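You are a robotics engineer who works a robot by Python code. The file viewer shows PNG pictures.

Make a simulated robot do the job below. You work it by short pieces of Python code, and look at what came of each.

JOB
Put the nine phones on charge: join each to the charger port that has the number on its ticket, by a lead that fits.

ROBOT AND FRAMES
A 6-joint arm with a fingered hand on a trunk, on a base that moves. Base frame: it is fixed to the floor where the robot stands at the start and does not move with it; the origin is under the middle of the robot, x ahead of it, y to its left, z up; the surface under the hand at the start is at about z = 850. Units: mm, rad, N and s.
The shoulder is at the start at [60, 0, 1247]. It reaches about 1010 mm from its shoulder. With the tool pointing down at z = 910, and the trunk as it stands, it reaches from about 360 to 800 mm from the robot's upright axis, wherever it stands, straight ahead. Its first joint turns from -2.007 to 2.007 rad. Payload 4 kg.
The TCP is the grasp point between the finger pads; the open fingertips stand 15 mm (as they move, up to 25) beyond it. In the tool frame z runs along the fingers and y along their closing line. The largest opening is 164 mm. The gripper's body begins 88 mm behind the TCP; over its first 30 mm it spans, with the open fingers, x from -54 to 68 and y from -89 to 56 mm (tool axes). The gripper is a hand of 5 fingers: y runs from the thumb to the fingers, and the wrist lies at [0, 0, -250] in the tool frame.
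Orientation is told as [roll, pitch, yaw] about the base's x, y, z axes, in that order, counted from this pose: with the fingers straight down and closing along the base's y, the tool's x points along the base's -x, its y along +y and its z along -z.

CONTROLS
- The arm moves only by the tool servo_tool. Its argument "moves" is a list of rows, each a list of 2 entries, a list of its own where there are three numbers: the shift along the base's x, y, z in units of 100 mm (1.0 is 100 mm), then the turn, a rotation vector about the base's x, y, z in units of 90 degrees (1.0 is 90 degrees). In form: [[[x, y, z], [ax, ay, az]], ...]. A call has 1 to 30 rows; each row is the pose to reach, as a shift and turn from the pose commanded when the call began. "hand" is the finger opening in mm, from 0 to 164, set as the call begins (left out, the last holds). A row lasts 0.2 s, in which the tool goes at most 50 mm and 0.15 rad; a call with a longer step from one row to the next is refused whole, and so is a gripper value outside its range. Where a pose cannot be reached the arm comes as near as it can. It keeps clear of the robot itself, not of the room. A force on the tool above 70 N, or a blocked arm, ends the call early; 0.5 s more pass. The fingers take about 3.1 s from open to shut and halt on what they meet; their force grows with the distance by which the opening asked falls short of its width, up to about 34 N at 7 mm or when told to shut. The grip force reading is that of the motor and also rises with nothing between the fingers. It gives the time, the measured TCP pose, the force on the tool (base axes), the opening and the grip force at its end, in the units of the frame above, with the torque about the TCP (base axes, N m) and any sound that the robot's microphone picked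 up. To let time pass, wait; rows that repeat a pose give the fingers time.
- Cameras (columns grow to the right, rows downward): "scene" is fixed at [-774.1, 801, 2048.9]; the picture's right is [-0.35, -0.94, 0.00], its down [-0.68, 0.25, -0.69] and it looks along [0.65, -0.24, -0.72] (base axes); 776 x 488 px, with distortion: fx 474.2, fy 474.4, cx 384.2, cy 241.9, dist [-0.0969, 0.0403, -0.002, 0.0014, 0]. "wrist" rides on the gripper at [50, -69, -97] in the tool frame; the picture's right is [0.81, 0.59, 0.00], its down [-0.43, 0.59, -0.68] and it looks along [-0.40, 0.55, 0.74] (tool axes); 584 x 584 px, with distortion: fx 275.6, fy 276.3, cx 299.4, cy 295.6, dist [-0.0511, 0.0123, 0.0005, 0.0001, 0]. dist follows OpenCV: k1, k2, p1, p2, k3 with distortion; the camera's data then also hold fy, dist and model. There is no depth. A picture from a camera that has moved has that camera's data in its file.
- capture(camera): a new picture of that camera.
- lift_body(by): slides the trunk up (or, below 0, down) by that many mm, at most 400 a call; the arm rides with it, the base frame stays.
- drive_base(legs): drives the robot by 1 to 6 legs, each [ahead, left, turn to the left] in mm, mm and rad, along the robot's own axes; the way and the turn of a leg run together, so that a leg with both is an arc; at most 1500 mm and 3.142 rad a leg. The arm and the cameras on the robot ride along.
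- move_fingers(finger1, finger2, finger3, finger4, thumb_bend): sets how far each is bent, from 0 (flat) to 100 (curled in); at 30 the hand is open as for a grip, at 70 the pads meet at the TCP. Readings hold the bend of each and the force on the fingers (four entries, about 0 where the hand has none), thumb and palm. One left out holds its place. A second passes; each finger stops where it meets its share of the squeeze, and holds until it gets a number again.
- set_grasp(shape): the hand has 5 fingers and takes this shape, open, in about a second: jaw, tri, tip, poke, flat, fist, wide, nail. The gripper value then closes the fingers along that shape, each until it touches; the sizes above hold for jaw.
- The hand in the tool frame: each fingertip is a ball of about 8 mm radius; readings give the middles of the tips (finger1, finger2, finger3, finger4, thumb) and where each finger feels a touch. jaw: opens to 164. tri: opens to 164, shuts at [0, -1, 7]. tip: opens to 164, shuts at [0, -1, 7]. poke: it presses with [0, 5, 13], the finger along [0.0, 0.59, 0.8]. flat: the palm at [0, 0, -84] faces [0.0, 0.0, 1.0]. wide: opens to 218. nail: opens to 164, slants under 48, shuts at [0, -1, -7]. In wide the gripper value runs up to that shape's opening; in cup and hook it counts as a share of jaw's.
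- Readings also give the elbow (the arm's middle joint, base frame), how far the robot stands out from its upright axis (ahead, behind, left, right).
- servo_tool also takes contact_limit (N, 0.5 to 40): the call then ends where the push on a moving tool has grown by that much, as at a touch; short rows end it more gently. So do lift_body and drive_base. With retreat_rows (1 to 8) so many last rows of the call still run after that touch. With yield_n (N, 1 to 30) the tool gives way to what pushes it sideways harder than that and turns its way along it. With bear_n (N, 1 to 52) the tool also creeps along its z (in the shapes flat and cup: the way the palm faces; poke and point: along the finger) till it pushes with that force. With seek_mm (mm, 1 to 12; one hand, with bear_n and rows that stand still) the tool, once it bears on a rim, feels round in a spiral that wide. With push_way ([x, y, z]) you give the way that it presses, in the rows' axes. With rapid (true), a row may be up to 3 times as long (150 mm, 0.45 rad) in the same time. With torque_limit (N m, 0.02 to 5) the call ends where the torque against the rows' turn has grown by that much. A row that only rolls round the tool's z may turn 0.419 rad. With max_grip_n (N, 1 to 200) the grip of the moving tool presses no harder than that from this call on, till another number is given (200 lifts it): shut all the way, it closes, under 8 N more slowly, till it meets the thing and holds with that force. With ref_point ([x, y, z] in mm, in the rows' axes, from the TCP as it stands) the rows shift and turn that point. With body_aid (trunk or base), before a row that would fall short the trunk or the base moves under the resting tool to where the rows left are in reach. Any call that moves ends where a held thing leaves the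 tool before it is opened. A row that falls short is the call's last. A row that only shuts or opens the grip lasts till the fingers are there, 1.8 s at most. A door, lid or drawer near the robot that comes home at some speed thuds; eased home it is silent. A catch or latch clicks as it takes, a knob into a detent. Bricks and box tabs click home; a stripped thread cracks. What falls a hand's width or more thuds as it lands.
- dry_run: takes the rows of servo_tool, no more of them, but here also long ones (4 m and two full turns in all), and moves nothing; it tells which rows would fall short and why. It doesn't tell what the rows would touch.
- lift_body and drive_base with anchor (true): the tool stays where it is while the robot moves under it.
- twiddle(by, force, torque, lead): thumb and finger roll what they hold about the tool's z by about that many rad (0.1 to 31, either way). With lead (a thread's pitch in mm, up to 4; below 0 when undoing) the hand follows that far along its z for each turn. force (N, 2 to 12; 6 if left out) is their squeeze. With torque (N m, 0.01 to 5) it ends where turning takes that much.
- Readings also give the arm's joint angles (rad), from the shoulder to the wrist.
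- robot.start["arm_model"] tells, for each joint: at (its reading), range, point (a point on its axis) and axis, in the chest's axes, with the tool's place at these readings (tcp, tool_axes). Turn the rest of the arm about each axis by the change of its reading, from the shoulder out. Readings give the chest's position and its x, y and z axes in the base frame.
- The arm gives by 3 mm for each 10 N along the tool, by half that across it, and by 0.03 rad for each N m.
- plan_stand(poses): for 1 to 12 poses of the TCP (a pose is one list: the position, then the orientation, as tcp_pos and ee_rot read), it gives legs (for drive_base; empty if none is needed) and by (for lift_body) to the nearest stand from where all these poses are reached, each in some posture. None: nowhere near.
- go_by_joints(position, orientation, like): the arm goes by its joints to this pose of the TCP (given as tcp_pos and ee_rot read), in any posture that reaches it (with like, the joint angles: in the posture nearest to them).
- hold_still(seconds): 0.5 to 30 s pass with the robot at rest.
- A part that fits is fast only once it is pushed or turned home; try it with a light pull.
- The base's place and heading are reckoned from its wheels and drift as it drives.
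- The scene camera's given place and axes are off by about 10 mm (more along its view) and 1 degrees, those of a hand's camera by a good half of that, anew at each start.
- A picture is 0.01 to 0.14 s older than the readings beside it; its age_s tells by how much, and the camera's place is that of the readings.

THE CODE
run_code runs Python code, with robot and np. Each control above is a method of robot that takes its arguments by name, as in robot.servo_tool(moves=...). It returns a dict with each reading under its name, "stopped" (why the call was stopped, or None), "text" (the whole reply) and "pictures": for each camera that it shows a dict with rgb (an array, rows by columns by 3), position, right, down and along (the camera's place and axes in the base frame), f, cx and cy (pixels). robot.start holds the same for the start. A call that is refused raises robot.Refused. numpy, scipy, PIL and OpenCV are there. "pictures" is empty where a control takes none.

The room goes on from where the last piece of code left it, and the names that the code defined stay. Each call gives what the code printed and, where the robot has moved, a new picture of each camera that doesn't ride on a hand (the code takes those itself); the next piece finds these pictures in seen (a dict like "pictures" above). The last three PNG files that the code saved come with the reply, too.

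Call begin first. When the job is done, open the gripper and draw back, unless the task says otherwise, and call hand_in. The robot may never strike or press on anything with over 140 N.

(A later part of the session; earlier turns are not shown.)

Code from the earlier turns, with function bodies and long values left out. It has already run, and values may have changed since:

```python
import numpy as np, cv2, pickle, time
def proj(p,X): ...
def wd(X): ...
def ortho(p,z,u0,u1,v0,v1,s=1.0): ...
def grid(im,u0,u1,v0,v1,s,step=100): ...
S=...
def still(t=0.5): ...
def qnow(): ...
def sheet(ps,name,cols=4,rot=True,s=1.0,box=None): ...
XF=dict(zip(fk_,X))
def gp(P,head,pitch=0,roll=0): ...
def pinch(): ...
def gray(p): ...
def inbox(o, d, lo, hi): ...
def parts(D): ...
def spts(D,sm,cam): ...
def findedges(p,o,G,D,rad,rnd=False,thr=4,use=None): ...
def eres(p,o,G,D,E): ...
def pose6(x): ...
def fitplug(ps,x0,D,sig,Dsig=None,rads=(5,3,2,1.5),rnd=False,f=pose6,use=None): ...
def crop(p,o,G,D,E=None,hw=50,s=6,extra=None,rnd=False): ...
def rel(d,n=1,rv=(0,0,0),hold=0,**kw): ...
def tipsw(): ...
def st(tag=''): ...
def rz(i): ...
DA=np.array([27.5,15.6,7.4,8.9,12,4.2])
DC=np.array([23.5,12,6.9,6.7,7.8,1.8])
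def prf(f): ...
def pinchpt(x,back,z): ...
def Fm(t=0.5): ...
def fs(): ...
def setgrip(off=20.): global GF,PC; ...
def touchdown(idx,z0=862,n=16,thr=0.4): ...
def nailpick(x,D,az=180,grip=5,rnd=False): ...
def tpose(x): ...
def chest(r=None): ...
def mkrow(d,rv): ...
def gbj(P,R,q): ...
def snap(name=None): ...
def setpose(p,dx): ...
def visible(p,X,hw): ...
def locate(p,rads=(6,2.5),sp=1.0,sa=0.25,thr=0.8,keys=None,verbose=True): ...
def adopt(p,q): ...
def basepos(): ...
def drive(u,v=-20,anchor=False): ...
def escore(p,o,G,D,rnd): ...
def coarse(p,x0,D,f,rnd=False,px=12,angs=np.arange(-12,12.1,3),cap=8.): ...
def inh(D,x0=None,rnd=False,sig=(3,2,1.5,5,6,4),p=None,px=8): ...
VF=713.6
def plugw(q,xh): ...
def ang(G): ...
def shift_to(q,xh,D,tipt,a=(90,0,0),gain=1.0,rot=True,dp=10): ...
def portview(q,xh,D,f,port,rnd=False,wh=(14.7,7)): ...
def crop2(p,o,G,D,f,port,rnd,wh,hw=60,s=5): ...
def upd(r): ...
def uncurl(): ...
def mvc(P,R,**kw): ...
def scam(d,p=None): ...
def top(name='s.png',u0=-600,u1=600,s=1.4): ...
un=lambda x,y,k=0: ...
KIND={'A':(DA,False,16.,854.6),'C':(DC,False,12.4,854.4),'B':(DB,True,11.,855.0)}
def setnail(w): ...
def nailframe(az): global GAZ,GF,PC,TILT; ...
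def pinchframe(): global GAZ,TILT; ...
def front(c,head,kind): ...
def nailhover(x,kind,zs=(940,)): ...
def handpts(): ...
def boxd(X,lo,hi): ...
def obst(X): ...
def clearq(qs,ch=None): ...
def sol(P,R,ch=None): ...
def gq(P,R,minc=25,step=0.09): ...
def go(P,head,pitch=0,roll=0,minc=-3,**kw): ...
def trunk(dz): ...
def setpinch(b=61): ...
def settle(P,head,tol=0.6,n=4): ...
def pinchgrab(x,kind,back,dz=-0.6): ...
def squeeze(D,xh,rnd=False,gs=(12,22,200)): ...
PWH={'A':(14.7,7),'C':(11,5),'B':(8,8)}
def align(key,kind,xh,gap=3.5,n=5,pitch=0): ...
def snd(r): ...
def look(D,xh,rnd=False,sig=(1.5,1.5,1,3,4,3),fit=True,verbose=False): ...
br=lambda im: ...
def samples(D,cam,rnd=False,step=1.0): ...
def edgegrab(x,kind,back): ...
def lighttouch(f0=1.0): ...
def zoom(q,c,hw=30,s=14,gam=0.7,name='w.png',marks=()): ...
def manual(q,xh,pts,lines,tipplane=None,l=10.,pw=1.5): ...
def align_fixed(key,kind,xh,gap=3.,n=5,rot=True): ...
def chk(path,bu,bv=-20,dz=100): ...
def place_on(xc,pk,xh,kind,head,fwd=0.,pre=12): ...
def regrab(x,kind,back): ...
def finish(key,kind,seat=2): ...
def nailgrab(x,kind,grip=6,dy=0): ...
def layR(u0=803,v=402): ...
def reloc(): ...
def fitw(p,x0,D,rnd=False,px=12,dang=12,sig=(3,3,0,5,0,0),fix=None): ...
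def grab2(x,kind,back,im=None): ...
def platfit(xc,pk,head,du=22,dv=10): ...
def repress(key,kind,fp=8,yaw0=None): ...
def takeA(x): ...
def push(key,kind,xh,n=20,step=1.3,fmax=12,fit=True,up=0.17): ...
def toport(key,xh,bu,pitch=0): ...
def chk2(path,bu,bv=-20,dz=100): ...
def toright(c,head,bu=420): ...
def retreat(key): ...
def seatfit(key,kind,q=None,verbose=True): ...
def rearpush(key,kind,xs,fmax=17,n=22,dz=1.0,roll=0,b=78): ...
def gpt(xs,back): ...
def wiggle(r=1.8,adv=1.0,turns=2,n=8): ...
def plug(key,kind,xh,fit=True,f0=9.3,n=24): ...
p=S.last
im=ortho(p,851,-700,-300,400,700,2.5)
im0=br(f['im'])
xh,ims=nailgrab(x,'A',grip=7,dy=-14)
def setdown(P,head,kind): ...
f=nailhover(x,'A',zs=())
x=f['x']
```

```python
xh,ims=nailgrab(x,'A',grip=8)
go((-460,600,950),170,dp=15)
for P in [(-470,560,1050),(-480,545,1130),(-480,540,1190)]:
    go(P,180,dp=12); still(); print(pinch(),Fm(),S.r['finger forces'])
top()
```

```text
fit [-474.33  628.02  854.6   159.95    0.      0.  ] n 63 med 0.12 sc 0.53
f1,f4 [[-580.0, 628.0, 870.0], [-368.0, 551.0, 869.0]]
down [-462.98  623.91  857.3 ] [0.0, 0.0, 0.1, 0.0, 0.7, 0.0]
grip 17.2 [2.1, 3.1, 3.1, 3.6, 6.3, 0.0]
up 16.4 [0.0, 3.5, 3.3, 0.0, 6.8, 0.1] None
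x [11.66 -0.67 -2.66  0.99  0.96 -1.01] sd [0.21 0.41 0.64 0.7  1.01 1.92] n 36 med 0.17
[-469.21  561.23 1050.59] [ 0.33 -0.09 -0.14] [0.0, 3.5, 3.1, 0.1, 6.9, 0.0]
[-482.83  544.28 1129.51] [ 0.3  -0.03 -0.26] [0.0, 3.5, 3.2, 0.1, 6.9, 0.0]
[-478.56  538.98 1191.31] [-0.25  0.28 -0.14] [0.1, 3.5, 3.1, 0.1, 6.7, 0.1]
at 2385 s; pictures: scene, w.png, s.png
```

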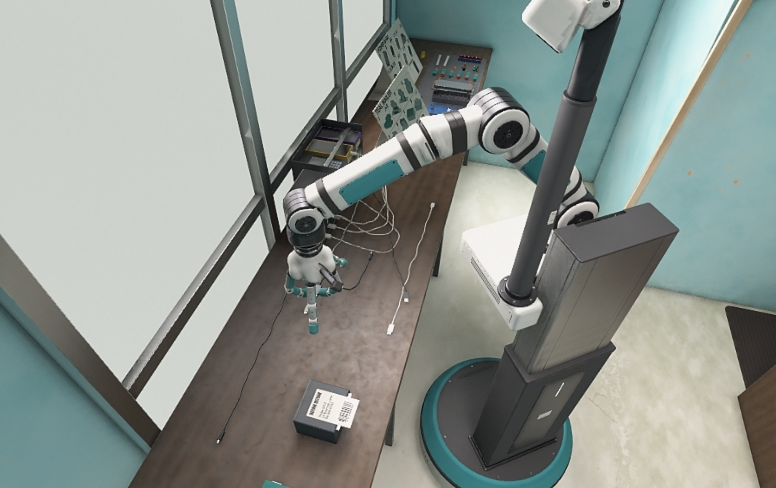

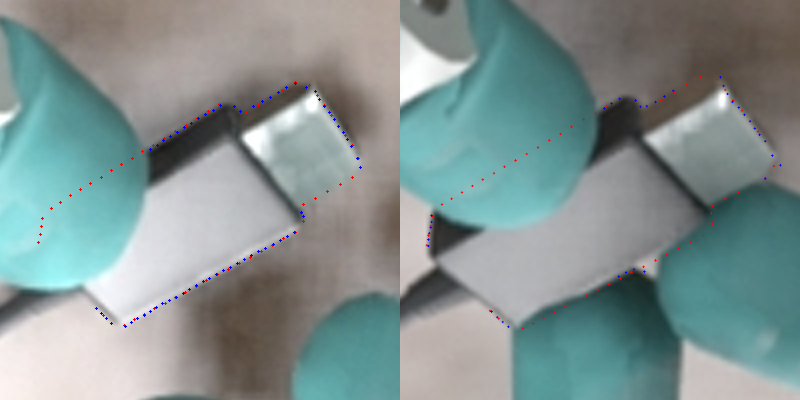

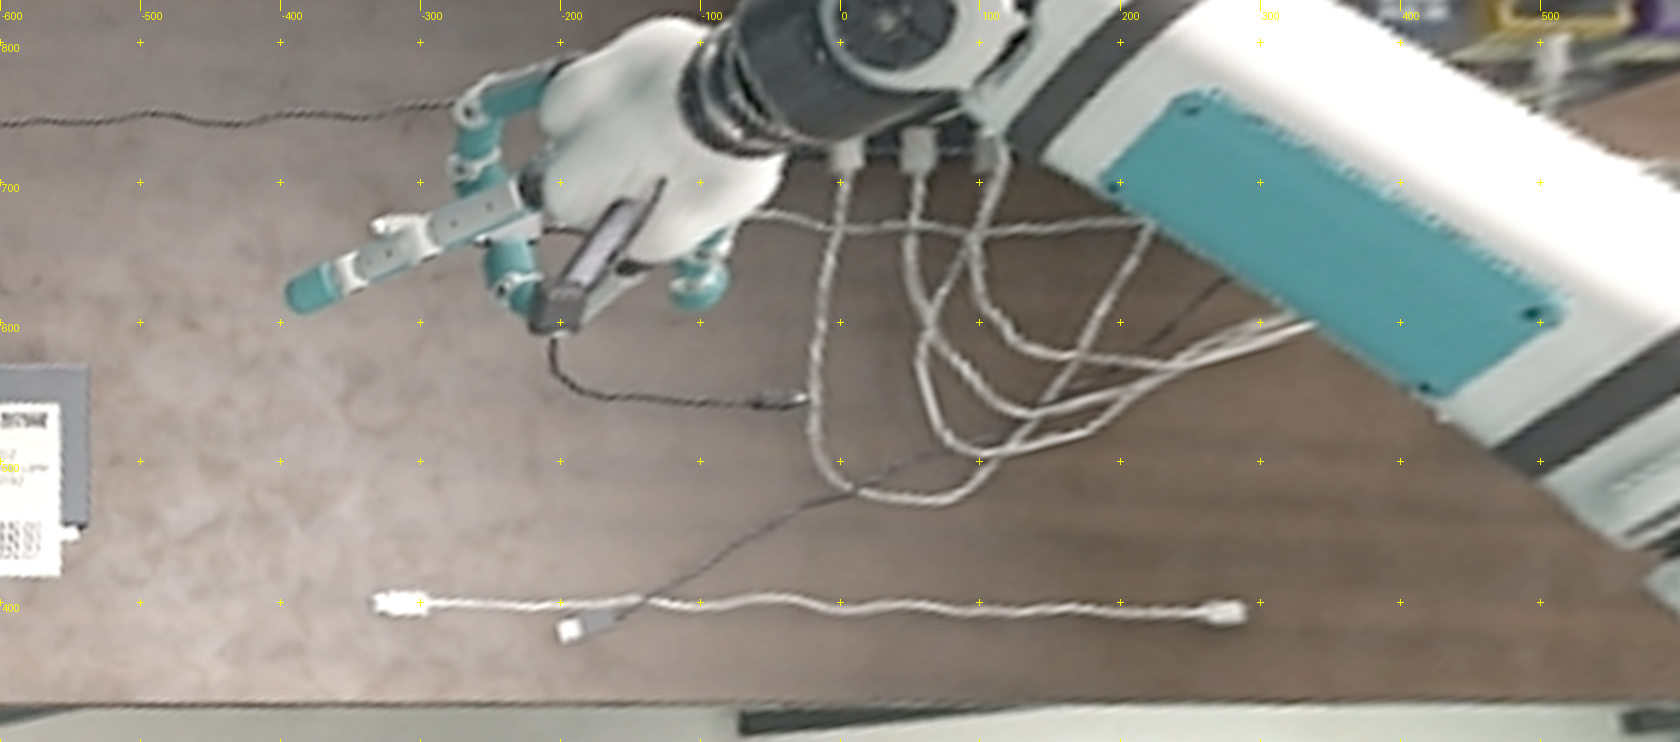

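```python
upd(robot.lift_body(by=float(1246+205-S.r['chest position'][2])))
def hangR(u0=803):
    go((-100,425,1467),180,dp=15); go((100,412,1467),180,dp=15); still(1)
    drive(480); still(3); print(pinch(),qnow())
    layR(u0,398); trunk(100); top('s.png',-200,1000,1.3)
    f1=fitw(snap(),np.array([278,393,854.4,0,0,0]),DC,px=22,dang=6); sheet([f1['im']],'w.png',cols=1,rot=False); return f1
go((-350,520,1400),180,dp=12); go((-300,490,1467),180,dp=10); still(2)
f1=hangR(808)
```

```text
base (array([481.91, -13.05,   0.  ]), np.float64(0.005064696037760941)) None
[ 786.34  426.82 1466.2 ] [-0.38  0.11  1.77 -0.    1.26 -0.56]
fit [285.48 389.69 854.4    0.16   0.     0.  ] n 81 med 0.18 sc 0.90
at 2434 s; pictures: scene, s.png, w.png
```

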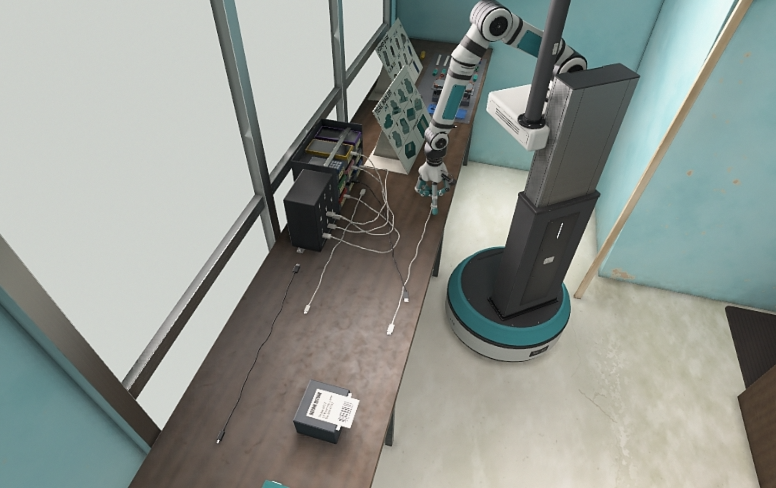

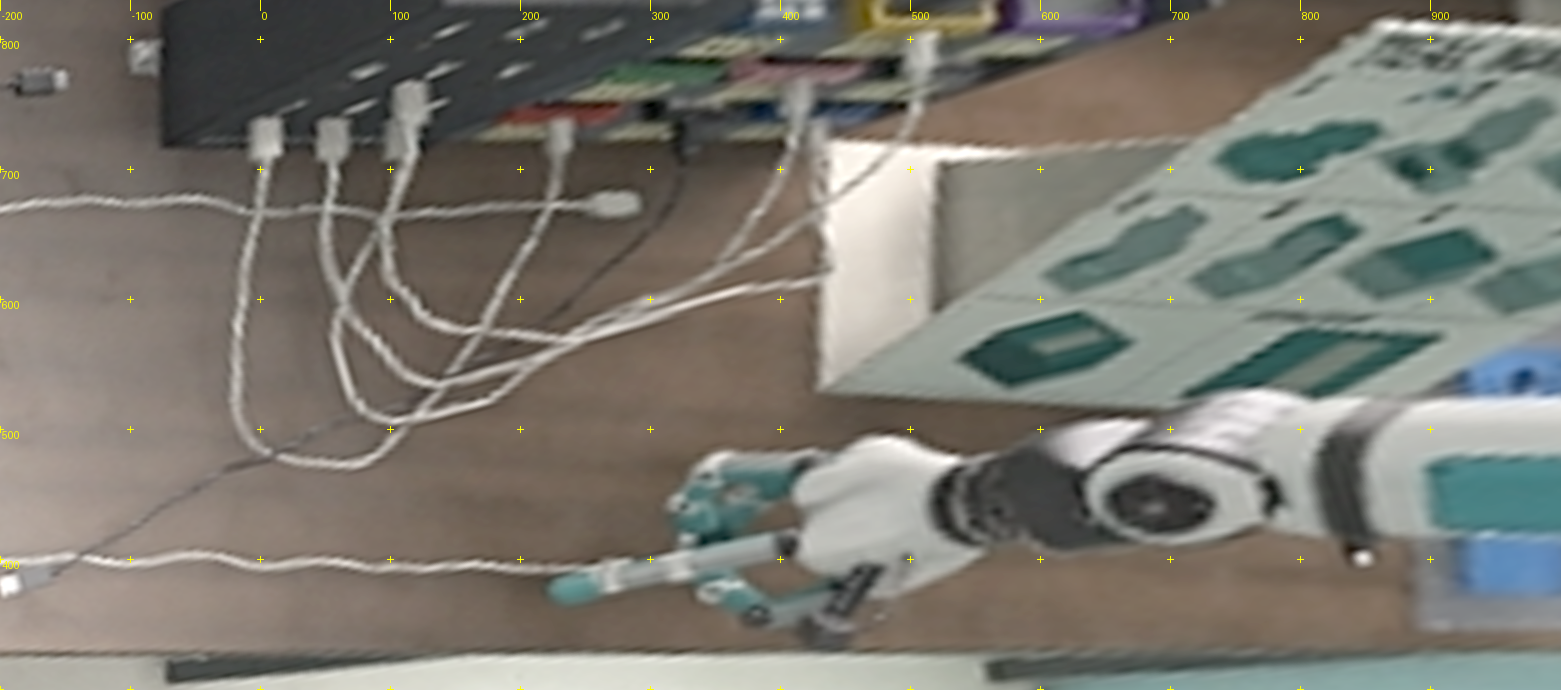

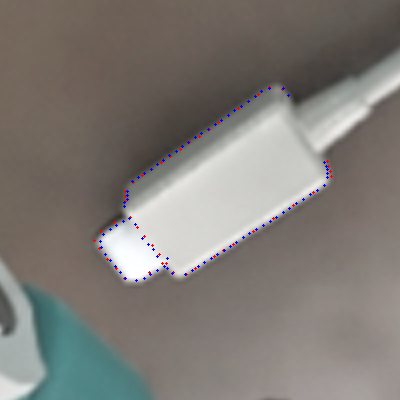

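```python
xc=f1['x']; f=inh(DA,xh,sig=(2,1,1,4,4,4),px=5); xh=f['x']; xh[1]*=0.5
f,xc=place_on(xc,'C',xh,'A',183,pre=0); x=f['x']; im0=f['im']
sheet([im0],'w.png',cols=1,rot=False); sheet([S.last],'w2.png',cols=1,s=1.2)
```

```text
x [11.11 -1.11 -3.16  1.21  0.69 -2.43] sd [0.2  0.4  0.63 0.69 1.21 2.14] n 39 med 0.17
fit [286.18 389.31 854.4   -1.25   0.     0.  ] n 27 med 0.16 sc 0.44
placed at [271.97 387.55 863.7 ] want z 864.6 True
fit [259.31 387.22 861.03 182.47  -5.96   2.4 ] n 47 med 0.17 sc 0.54
at 2442 s; pictures: scene, w.png, w2.png
```

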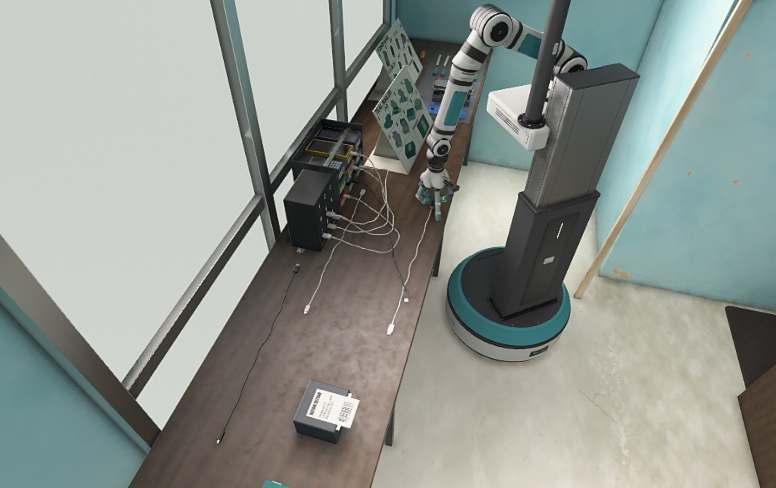

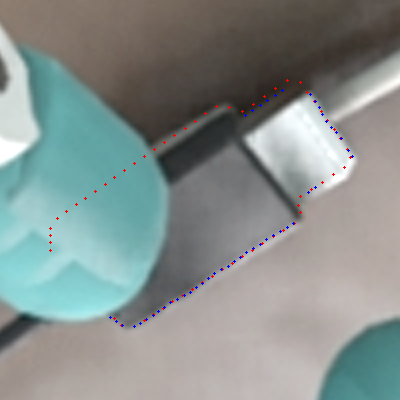

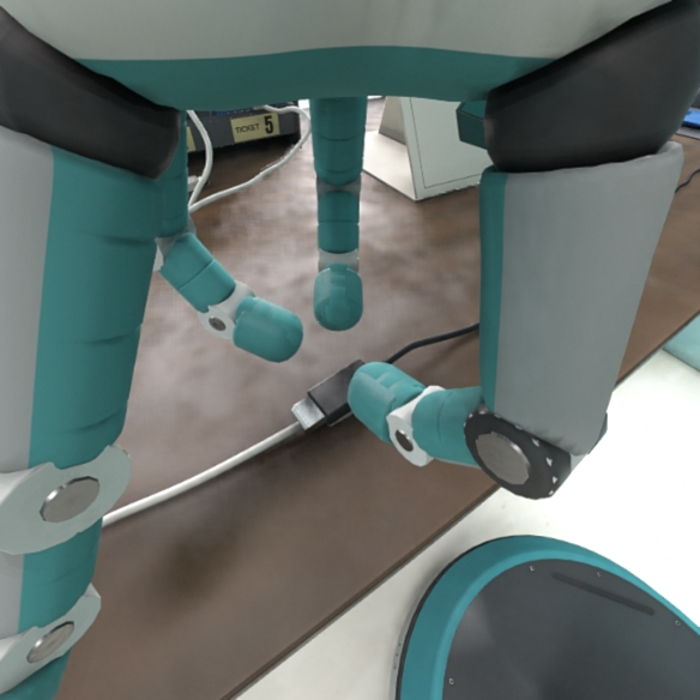

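```python
def preA(x,c=(252,392)):
    rel((0,0,90),3); setpinch(); gq(*gp((480,430,1100),150)); drive(-90)
    gq(*gp((70,590,1080),90)); reloc(); go((70,620,1060),90); reloc(); go((70,540,1100),90)
    x=x.copy(); x[:2]=c; x[2]=861.9; x[4:]=0
    gq(*gp(pinchpt(x,18,950),x[3])); go(pinchpt(x,18,890),x[3]); still(); f=fitw(snap(),x,DA,px=14,dang=6)
    sheet([cv2.resize(f['im'],(700,700),interpolation=cv2.INTER_CUBIC)],'w.png',cols=1,rot=False); return f
f=preA(x); x=f['x']
```

```text
[61.0, 80.0, 90.0, 61.0, 100.0]
base (array([-89.23, -23.62,   0.  ]), np.float64(-0.005935303962239069)) None
no features
loc ['P1', 'D1', 'P2', 'D2', 'D3', 'P4', 'D4', 'D5', 'P6', 'D6', 'D7', 'D9', 'F3', 'T3'] d [-14.92   5.18   0.21] [-0.27 -0.09  1.29] res 0.8
frame corr [ 5.79 -6.02  0.  ] 5.82
loc ['P1', 'D1', 'D2', 'P3', 'D3', 'D4', 'D5', 'P6', 'D6', 'D7', 'D9', 'F3', 'T3'] d [-0.84 -0.46 -0.05] [-0.21 -0.15 -0.04] res 0.9
frame corr [ 4.5  -6.43  0.  ] 5.78
fit [252.22 392.6  861.9  184.43   0.     0.  ] n 49 med 0.28 sc 0.55
at 2480 s; pictures: scene, w.png
```

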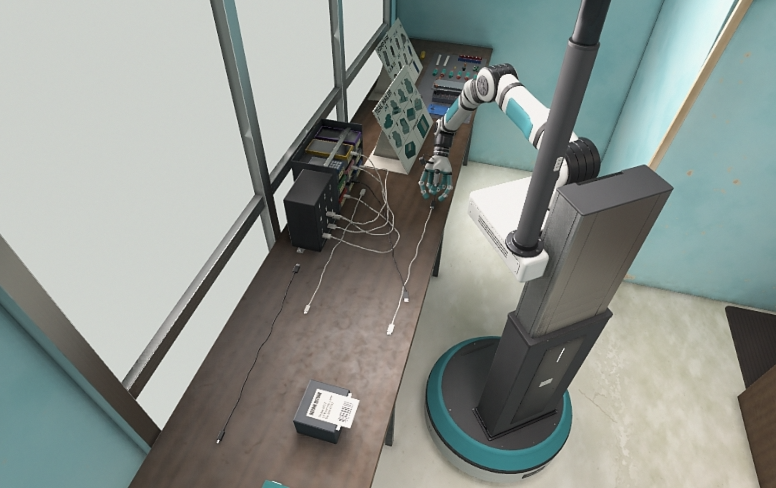

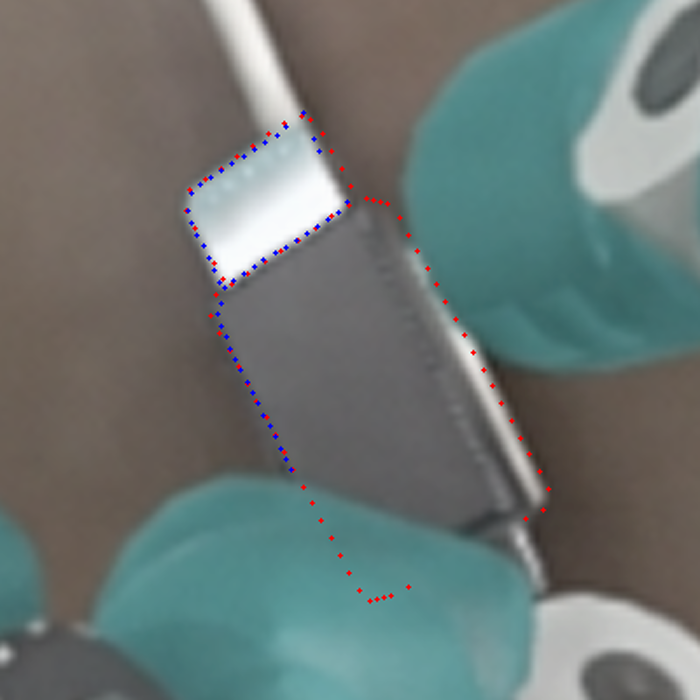

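```python
p1=S.last; go(pinchpt(x,18,890)+[-14,-10,6],x[3]); still(); p2=snap()
usef=lambda s:s[0]!=0 or s[1][2]>0.9
for pp in ([p1],[p2]):
    f=fitplug(pp,x,DA,[3,3,0.7,5,6,3],rads=(3,2,1.5),use=usef); print(f['x'],f['n'],f['med'])
sheet([crop(p2,*pose6(f['x']),DA,f['E'][0],hw=50,s=7)],'w.png',cols=1,rot=False)
```

```text
[252.3  392.49 861.68 185.45  -3.93   3.19] 51 0.1551199324036863
[251.74 393.11 861.83 183.39  -3.18   0.71] 31 0.17995828619581075
at 2481 s; pictures: scene, w.png
```

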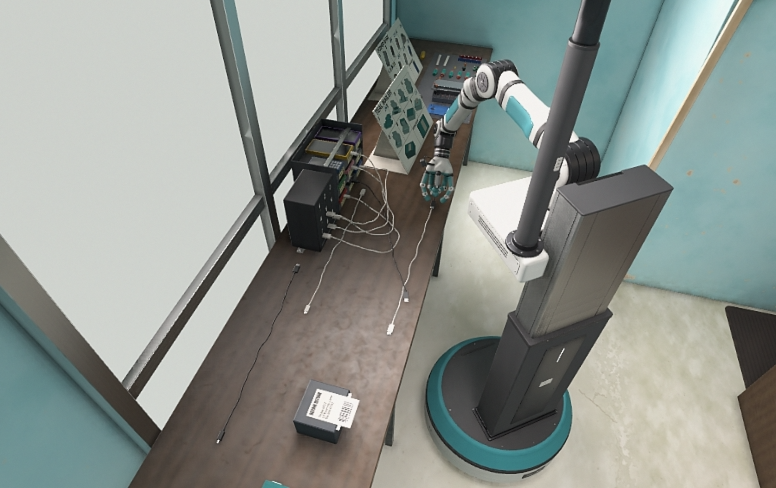

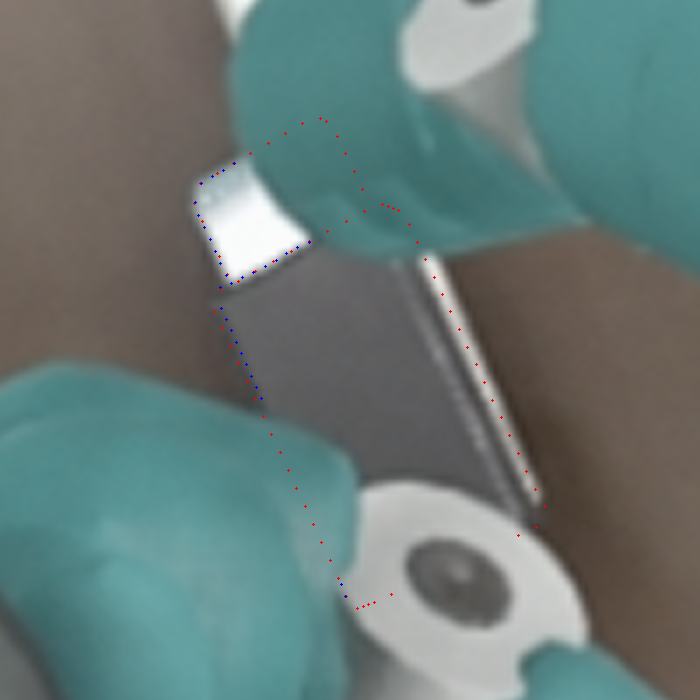

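```python
x=np.array([252,392.7,861.9,183,-2,0]); xh=grab2(x,'A',19)
assert min(S.r['finger forces'][0],S.r['finger forces'][3])>6
port=XF['P4']; u,z=port[0],port[2]
go((272,398,1020),180); go((140,440,1060),160); drive(-225)
go((u+10,530,z+90),115); go((u,620,z+35),90); reloc(); go((u,665,z+3),90); reloc(); f=inh(DA,xh); print(f['x'],xh)
sheet([cv2.resize(br(f['im']),(800,800),interpolation=cv2.INTER_CUBIC)],'w2.png',cols=1,rot=False)
```

```text
fit [252.13 391.4  861.9  181.95  -2.     0.  ] n 64 med 0.20 sc 0.55
err [-0.51 -0.95 -0.54] [0.0, 0.0, 0.0, 0.0, 0.1, 0.1]
closed pinch [270.85 391.41 860.42] F [0.88 0.25 2.27] ff [2.5, 0.0, 0.0, 1.1, 0.0, 0.0] bend [66.0, 80.0, 89.0, 66.0, 100.0] stop None 
lift pinch [269.37 392.9  868.52] F [-0.18 -0.22 -0.07] ff [0.9, 0.1, 0.0, 1.0, 0.1, 0.0] bend [66.0, 80.0, 89.0, 66.0, 100.0] stop None 
x [19.42 -1.91 -1.37 -1.51 -1.89  4.24] sd [0.47 0.53 1.2  0.71 1.33 2.42] n 61 med 0.16
[10.1, 0.1, 0.0, 10.1, 0.0, 0.0] [13.15  2.9   7.9 ] [13.91 -3.47  6.6 ] [[7.1, -1.2, 7.6], None, None, [-9.2, -1.0, 6.7], None]
x [15.71 -1.05 -3.29  0.87 -6.64  9.68] sd [0.32 0.35 0.89 0.78 1.2  1.85] n 57 med 0.12
base (array([-224.97,  -15.44,    0.  ]), np.float64(-0.006109074275509635)) None
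loc ['P1', 'P4', 'D4', 'D5', 'D7', 'D9'] d [0.73 0.29 1.01] [-0.19 -0.02  0.02] res 0.7
frame corr [ 5.44 -6.12  0.  ] 5.8
loc ['D1', 'P4', 'D4', 'D5', 'D7', 'D9'] d [-0.08  0.31  0.35] [-0.06 -0.02  0.13] res 0.6
frame corr [ 6.89 -5.7   0.  ] 5.93
x [16.32 -0.64 -2.69  0.1  -6.95  6.07] sd [0.36 0.4  0.97 0.93 1.73 2.66] n 44 med 0.09
[16.32 -0.64 -2.69  0.1  -6.95  6.07] [15.71 -1.05 -3.29  0.87 -6.64  9.68]
at 2514 s; pictures: scene, w.png, w2.png
```

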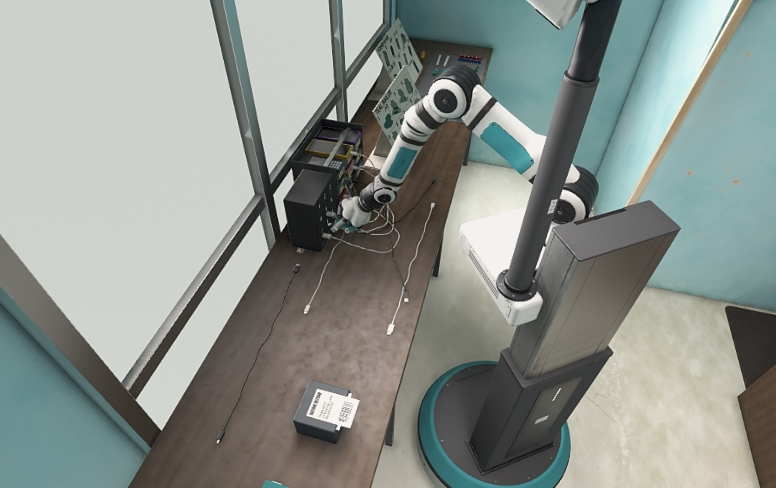

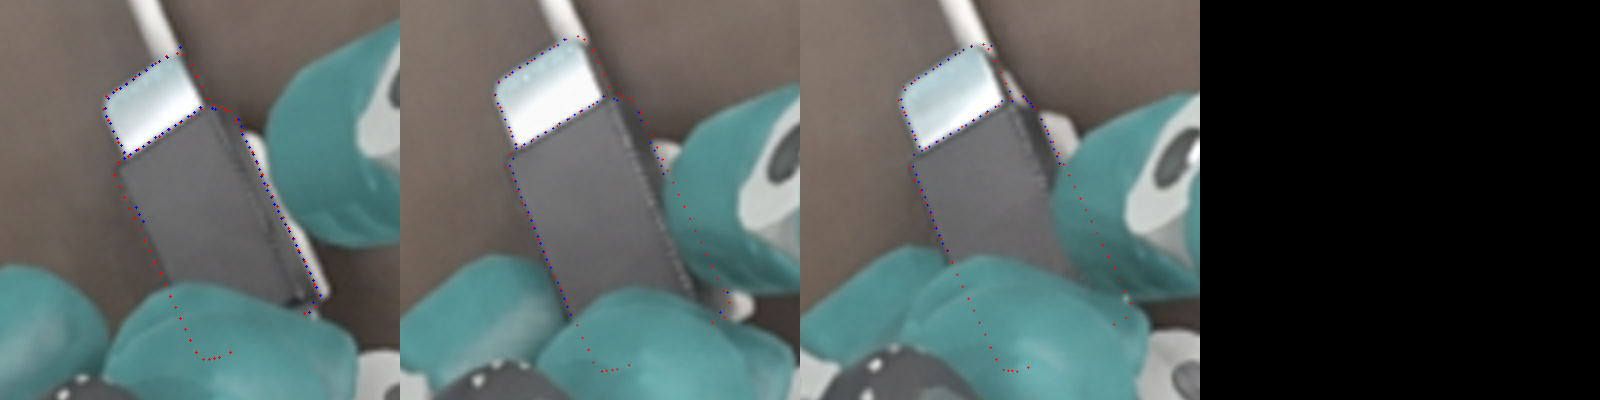

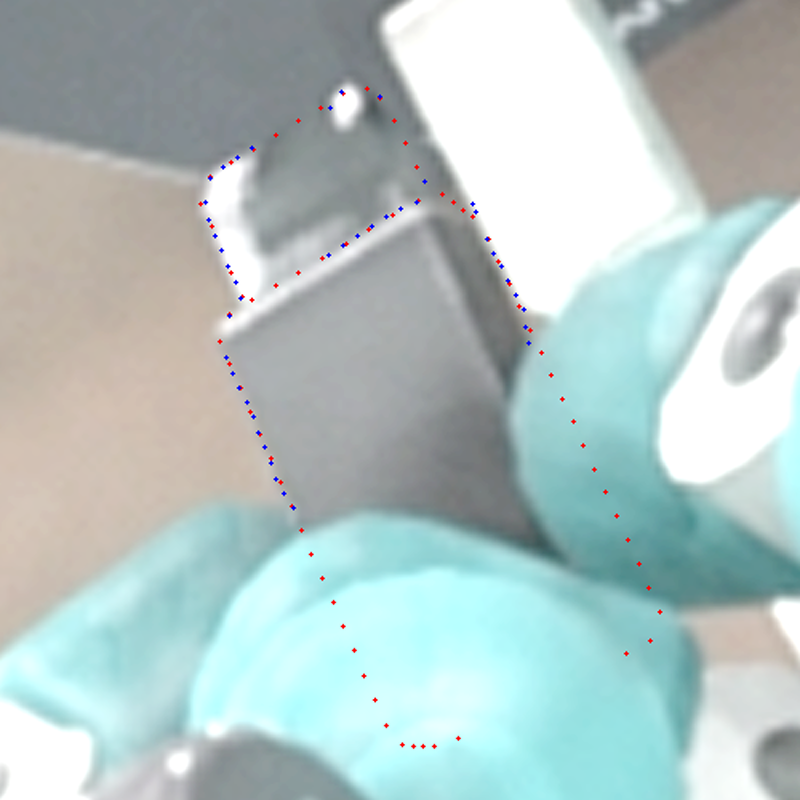

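```python
def align_fixed(key,kind,xh,gap=3.,n=6,rot=True,a=(90,0,0)):
    D,rnd=KIND[kind][:2]; port=XF[key]; tgt=np.array([port[0],VF-gap,port[2]])
    q,_,tip,G,f=look(D,xh,rnd,fit=False)
    if tip[1]<VF-14: shift_to(q,xh,D,[port[0],VF-11,port[2]],a=a,rot=rot)
    for k in range(n):
        q,_,tip,G,f=look(D,xh,rnd,fit=False)
        if np.abs(tip-tgt)[[0,2]].max()<0.45 and abs(tip[1]-tgt[1])<1.5: break
        if k<n-1: shift_to(q,xh,D,tgt,a=a,gain=0.8 if k else 1,rot=rot and k==0)
    return q
xh=np.array([16.35,-0.75,-2.7,0.1,-6.8,4.0]); q=align_fixed('P4','A',xh,a=(90,-3,0))
g=fitplug([q],xh,DA,(1.5,1.5,1,3,4,3),f=tpose,rads=(2.5,2,1.5)); print(g['x'],g['n'],g['med'],qnow())
sheet([br(crop2(q,*plugw(q,xh),DA,None,XF['P4'],False,PWH['A']))],'w2.png',cols=1,rot=False)
```

```text
tip [-42.37 689.34 959.73] ang [90. -7.  4.] xh [16.4 -0.8 -2.7  0.1 -6.8  4. ] nf 6 n None F [0.3 0.2 0.1] ff 10.2 10.2 0.1
tip [-41.86 702.31 958.95] ang [90. -3.  0.] xh [16.4 -0.8 -2.7  0.1 -6.8  4. ] nf 7 n None F [ 0.1 -0.5 -0.4] ff 10.2 10.1 0.1
tip [-42.71 710.64 959.87] ang [90. -3. -0.] xh [16.4 -0.8 -2.7  0.1 -6.8  4. ] nf 5 n None F [-0.2 -0.1 -0.5] ff 10.1 10.1 0.1
tip [-41.73 711.3  959.2 ] ang [90. -3. -0.] xh [16.4 -0.8 -2.7  0.1 -6.8  4. ] nf 4 n None F [ 0.2 -0.2 -0.3] ff 10.1 10.2 0.0
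tip [-41.97 710.55 958.83] ang [90. -3. -0.] xh [16.4 -0.8 -2.7  0.1 -6.8  4. ] nf 4 n None F [-0.1 -0.2  0. ] ff 10.1 10.1 0.1
tip [-42.51 710.74 959.5 ] ang [90. -3. -0.] xh [16.4 -0.8 -2.7  0.1 -6.8  4. ] nf 5 n None F [ 0.1 -0.1 -0.1] ff 10.2 10.0 0.1
[16.53 -0.36 -2.86 -1.67 -5.6   2.67] 63 0.2407767609714591 [-0.71  0.99  1.78  2.86  0.41  0.04]
at 2521 s; pictures: scene, w2.png
```

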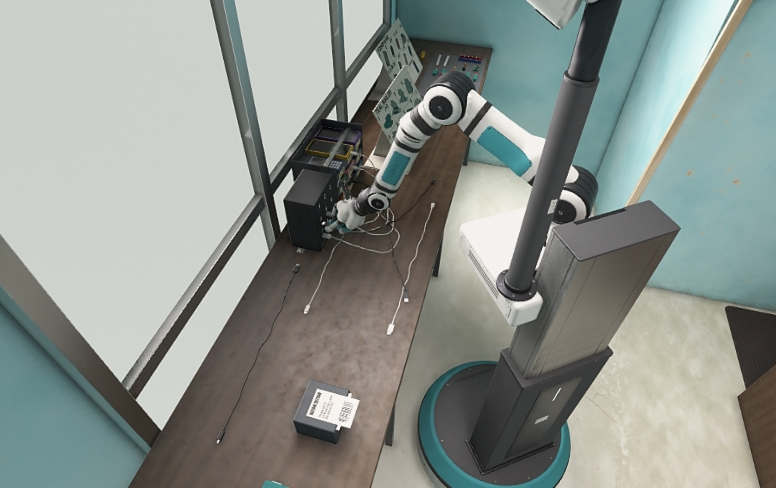

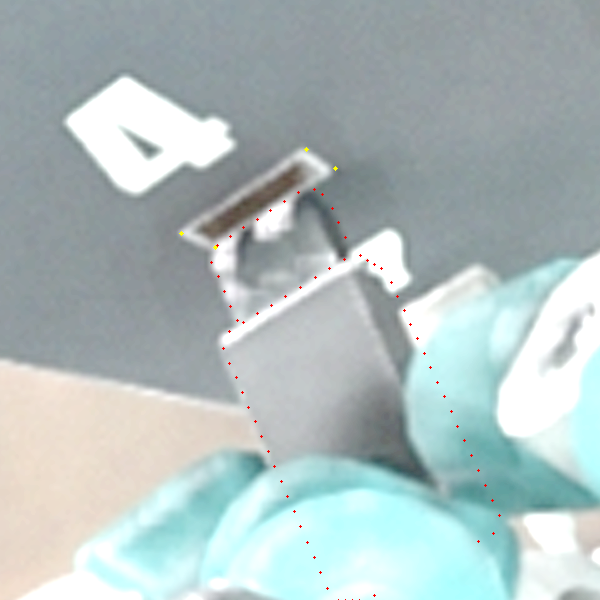

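```python
rel((0,-28,2),4); drive(-275,anchor=True); print(pinch(),qnow()); reloc()
go((port[0],668,port[2]+3),90,3,-3); reloc(); q=align_fixed('P4','A',xh,a=(90,-3,0)); print(qnow())
xh=plug('P4','A',xh)
```

```text
base (array([-270.45,  -23.81,    0.  ]), np.float64(0.002547041862080393)) None
[-41.32 657.72 963.46] [-0.59  0.98  1.81  2.67  0.44  0.13]
loc ['P4', 'D4', 'D5', 'D7', 'D9'] d [-0.97 -0.87  0.38] [-0.05 -0.03 -0.02] res 0.4
frame corr [ 5.64 -6.59  0.  ] 5.91
loc ['P4', 'D4', 'D5', 'D7', 'D9'] d [0.36 0.68 0.17] [-0.08 -0.05  0.  ] res 0.4
frame corr [ 6.02 -5.9   0.  ] 5.91
tip [-42.49 692.26 959.19] ang [90. -4.  1.] xh [16.4 -0.8 -2.7  0.1 -6.8  4. ] nf 5 n None F [-0.2  0.1 -0.1] ff 10.1 10.1 0.1
tip [-42.32 702.66 960.06] ang [90. -3.  0.] xh [16.4 -0.8 -2.7  0.1 -6.8  4. ] nf 7 n None F [ 0.4 -0.2 -0.2] ff 10.0 10.0 0.1
tip [-42.09 710.09 959.73] ang [90. -3.  0.] xh [16.4 -0.8 -2.7  0.1 -6.8  4. ] nf 4 n None F [-0.2 -0.3 -0.5] ff 10.1 10.1 0.1
[-0.6   1.02  1.71  2.61  0.39  0.2 ]
tip [-42.69 712.07 958.46] ang [89. -4. -1.] xh [16.4 -0.2 -3.  -0.8 -8.4  3.1] nf 4 n 58 F [-0.2 -0.4  0.1] ff 10.0 10.1 0.1
tip [-42.23 713.22 958.21] ang [89. -7. -1.] xh [ 16.2  -0.3  -3.5  -1.2 -10.8   2.4] nf 5 n 45 F [ 0.  -0.1 -0.2] ff 10.2 10.1 0.1
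tip [-42.67 713.97 957.56] ang [88. -7. -1.] xh [ 16.   -0.4  -3.8  -1.4 -10.9   3. ] nf 5 n 47 F [ 0.2 -1.2 -0. ] ff 10.6 10.3 0.1
tip [-42.8  714.82 957.16] ang [89. -7. -1.] xh [ 15.6   0.   -4.   -0.9 -11.4   2.9] nf 5 n 44 F [-0.4 -2.4 -0.3] ff 10.6 10.5 0.1
tip [-43.08 715.41 956.6 ] ang [90. -7.  0.] xh [ 15.6   0.4  -4.5   0.4 -10.6   4. ] nf 5 n 36 F [-0.1 -3.  -0.6] ff 10.6 10.7 0.0
tip [-43.07 715.81 956.16] ang [90. -7.  0.] xh [ 14.7   0.3  -4.3  -0.3 -11.1   4. ] nf 5 n 33 F [-0.1 -4.9 -0.1] ff 11.1 10.7 0.1
tip [-43.15 715.09 956.89] ang [90. -3.  0.] xh [13.6  0.1 -4.1  0.3 -7.1  4.2] nf 5 n 36 F [-0.4 -4.8 -0. ] ff 11.0 10.6 0.0
tip [-43.2  715.21 956.89] ang [90. -2.  0.] xh [13.  -0.1 -4.3 -0.1 -5.7  4. ] nf 5 n 38 F [-0.3 -5.9  0. ] ff 11.3 10.8 0.1
tip [-43.16 715.32 956.93] ang [91. -0.  0.] xh [12.1  0.4 -4.1  0.9 -3.7  4.2] nf 5 n 37 F [-0.9 -7.7 -0.5] ff 11.3 11.4 0.1
tip [-43.18 715.45 956.86] ang [91.  1.  0.] xh [11.5  0.  -4.1  0.5 -2.4  4.2] nf 5 n 40 F [-0.4 -8.6  0.1] ff 12.1 11.3 0.1
tip [-43.2  715.48 957.12] ang [91.  2.  0.] xh [10.7 -0.1 -4.1  0.6 -1.1  4.3] nf 5 n 37 F [ 0.1 -9.7  0.2] ff 12.6 11.5 0.1
wiggle [-0.62 -7.71  0.06] [12.6, 0.1, 0.1, 12.3, 0.0, 0.1] False
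wiggle [-1.17 -7.75  0.31] [12.2, 0.0, 0.1, 12.8, 0.0, 0.0] False
wiggle [-1.75 -7.82  0.17] [11.7, 0.0, 0.0, 12.3, 0.0, 0.1] False
   SOUND ['heard: snap']
wiggle [-0.95 -8.01 -0.01] [12.1, 0.0, 0.0, 11.7, 0.1, 0.1] True
SNAP True
seat [-0.95 -9.49 -0.68] [12.0, 0.0, 0.0, 12.1, 0.0, 0.0]
pull [ 0.4   1.88 -2.  ] [10.9, 0.0, 0.0, 10.9, 0.1, 0.1]
before release [ 0.38 -0.54 -1.36]
P4 seated [-42.87 713.48 959.51  88.54  -0.88  -0.97] n 49 med 0.08 | all [(np.float64(713.5), 49, 0.08), (np.float64(712.3), 40, 0.07), (np.float64(710.1), 28, 0.08), (np.float64(709.0), 25, 0.07)]
at 2577 s; pictures: scene, w2.png, s.png
```

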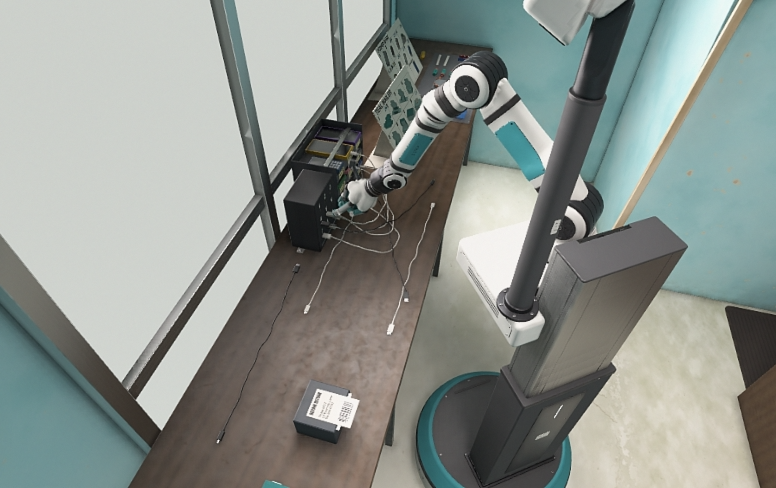

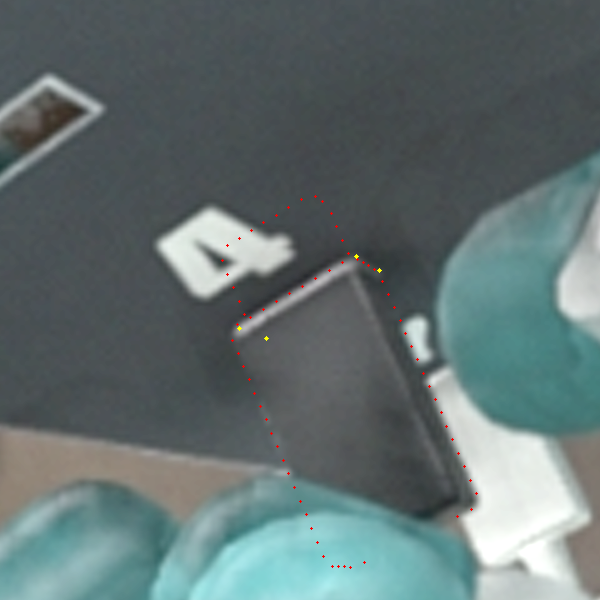

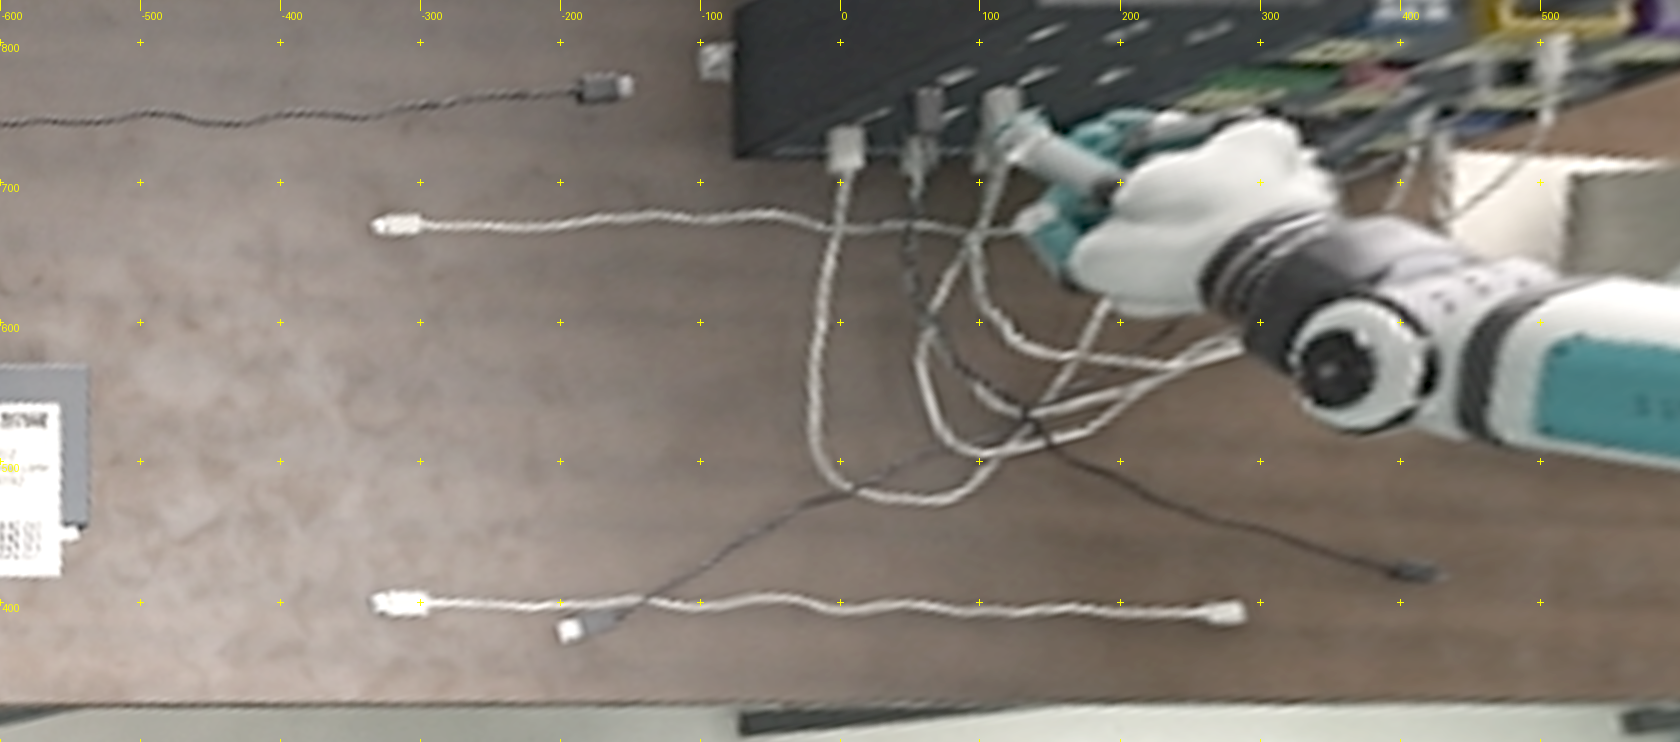

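```python
def toright(c,head,kind='C',bu=420):
    go((pinch()[0],560,1100),90); gq(*gp((basepos()[0][0]-140,510,1120),70)); drive(bu)
    gq(*gp((200,590,1110),90)); reloc(); go((200,620,1100),90); reloc(); go((220,530,1130),90)
    setnail(KIND[kind][2]); nailframe(180)
    gq(*gp((c[0],c[1],970),head)); x=front(c,head,kind); f=nailhover(x,kind,zs=()); sheet([cv2.resize(f['im'],(600,600))],'w2.png',cols=1,rot=False); return f
f=toright((407,421),-8,'B'); x=f['x']; sheet([S.last],'w.png',cols=1,s=1.2)
```

```text
base (array([414.31, -20.58,   0.  ]), np.float64(-0.006869390655026245)) None
loc ['D1', 'P2', 'D2', 'P3', 'D3', 'D4', 'D5', 'D6', 'D8', 'D9', 'F6', 'T6', 'F3', 'T3'] d [-7.9  -2.03  0.86] [-0.18 -0.19  0.3 ] res 1.5
frame corr [ 1.2  -8.95  0.  ] 6.21
loc ['D1', 'D2', 'D3', 'D4', 'D5', 'D6', 'D8', 'D9', 'F6', 'T6', 'F3', 'T3', 'F4', 'T4'] d [0.92 0.2  0.23] [-0.18 -0.13  0.09] res 1.4
frame corr [ 3.14 -9.07  0.  ] 6.3
fit [413.69 419.46 855.7   -8.55   0.     0.  ] n 28 med 0.05 sc 0.32
at 2625 s; pictures: scene, w2.png, w.png
```

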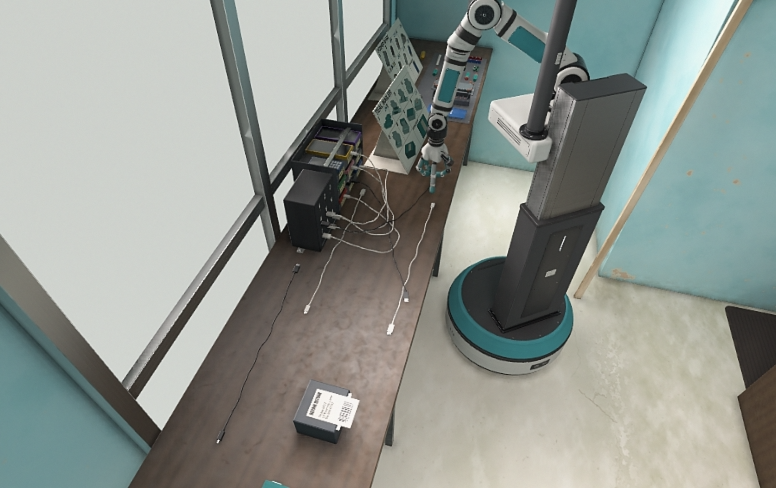

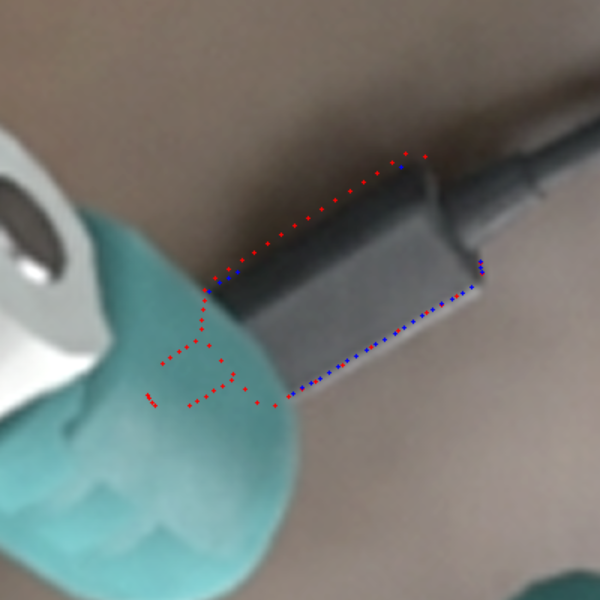

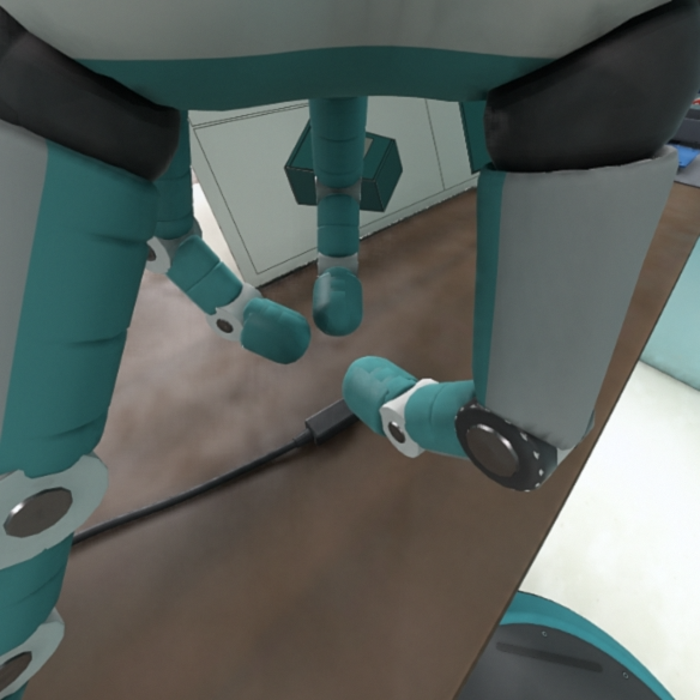

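```python
x[1]+=0.7; xh,ims=nailgrab(x,'B',dy=-7)
for P,h in [((370,420,950),-10),((250,430,1060),-10),((10,490,1120),-30),((10,445,1075),-30),((65,402,1000),-15),((160,392,935),0),((258,393,895),4)]: go(P,h,dp=25)
f1=platfit(np.array([277,393,854.4,0,0,0]),'C',4,du=18,dv=6); xc=f1['x']; top(); print(S.r['finger forces']); sheet([S.last],'w2.png',cols=1,s=1.2)
```

```text
fit [413.98 421.25 855.7   -6.37   0.     0.  ] n 35 med 0.22 sc 0.32
f1,f4 [[287.0, 414.0, 867.0], [500.0, 364.0, 863.0]]
down [402.36 421.8  857.2 ] [0.1, 0.1, 0.5, 0.0, 0.1, 0.0]
grip 11.2 [3.8, 2.6, 3.0, 3.3, 4.7, 0.0]
up 11.2 [0.0, 2.6, 2.9, 0.0, 4.9, 0.0] None
x [11.01  0.34 -2.54 -2.89  2.4  -0.44] sd [0.57 0.52 0.8  0.85 1.05 3.8 ] n 24 med 0.10
fit [278.5  392.85 854.4    0.6    0.     0.  ] n 81 med 0.11 sc 0.93
[0.0, 2.4, 2.6, 0.0, 4.2, 0.0]
at 2647 s; pictures: scene, w.png, s.png, w2.png
```

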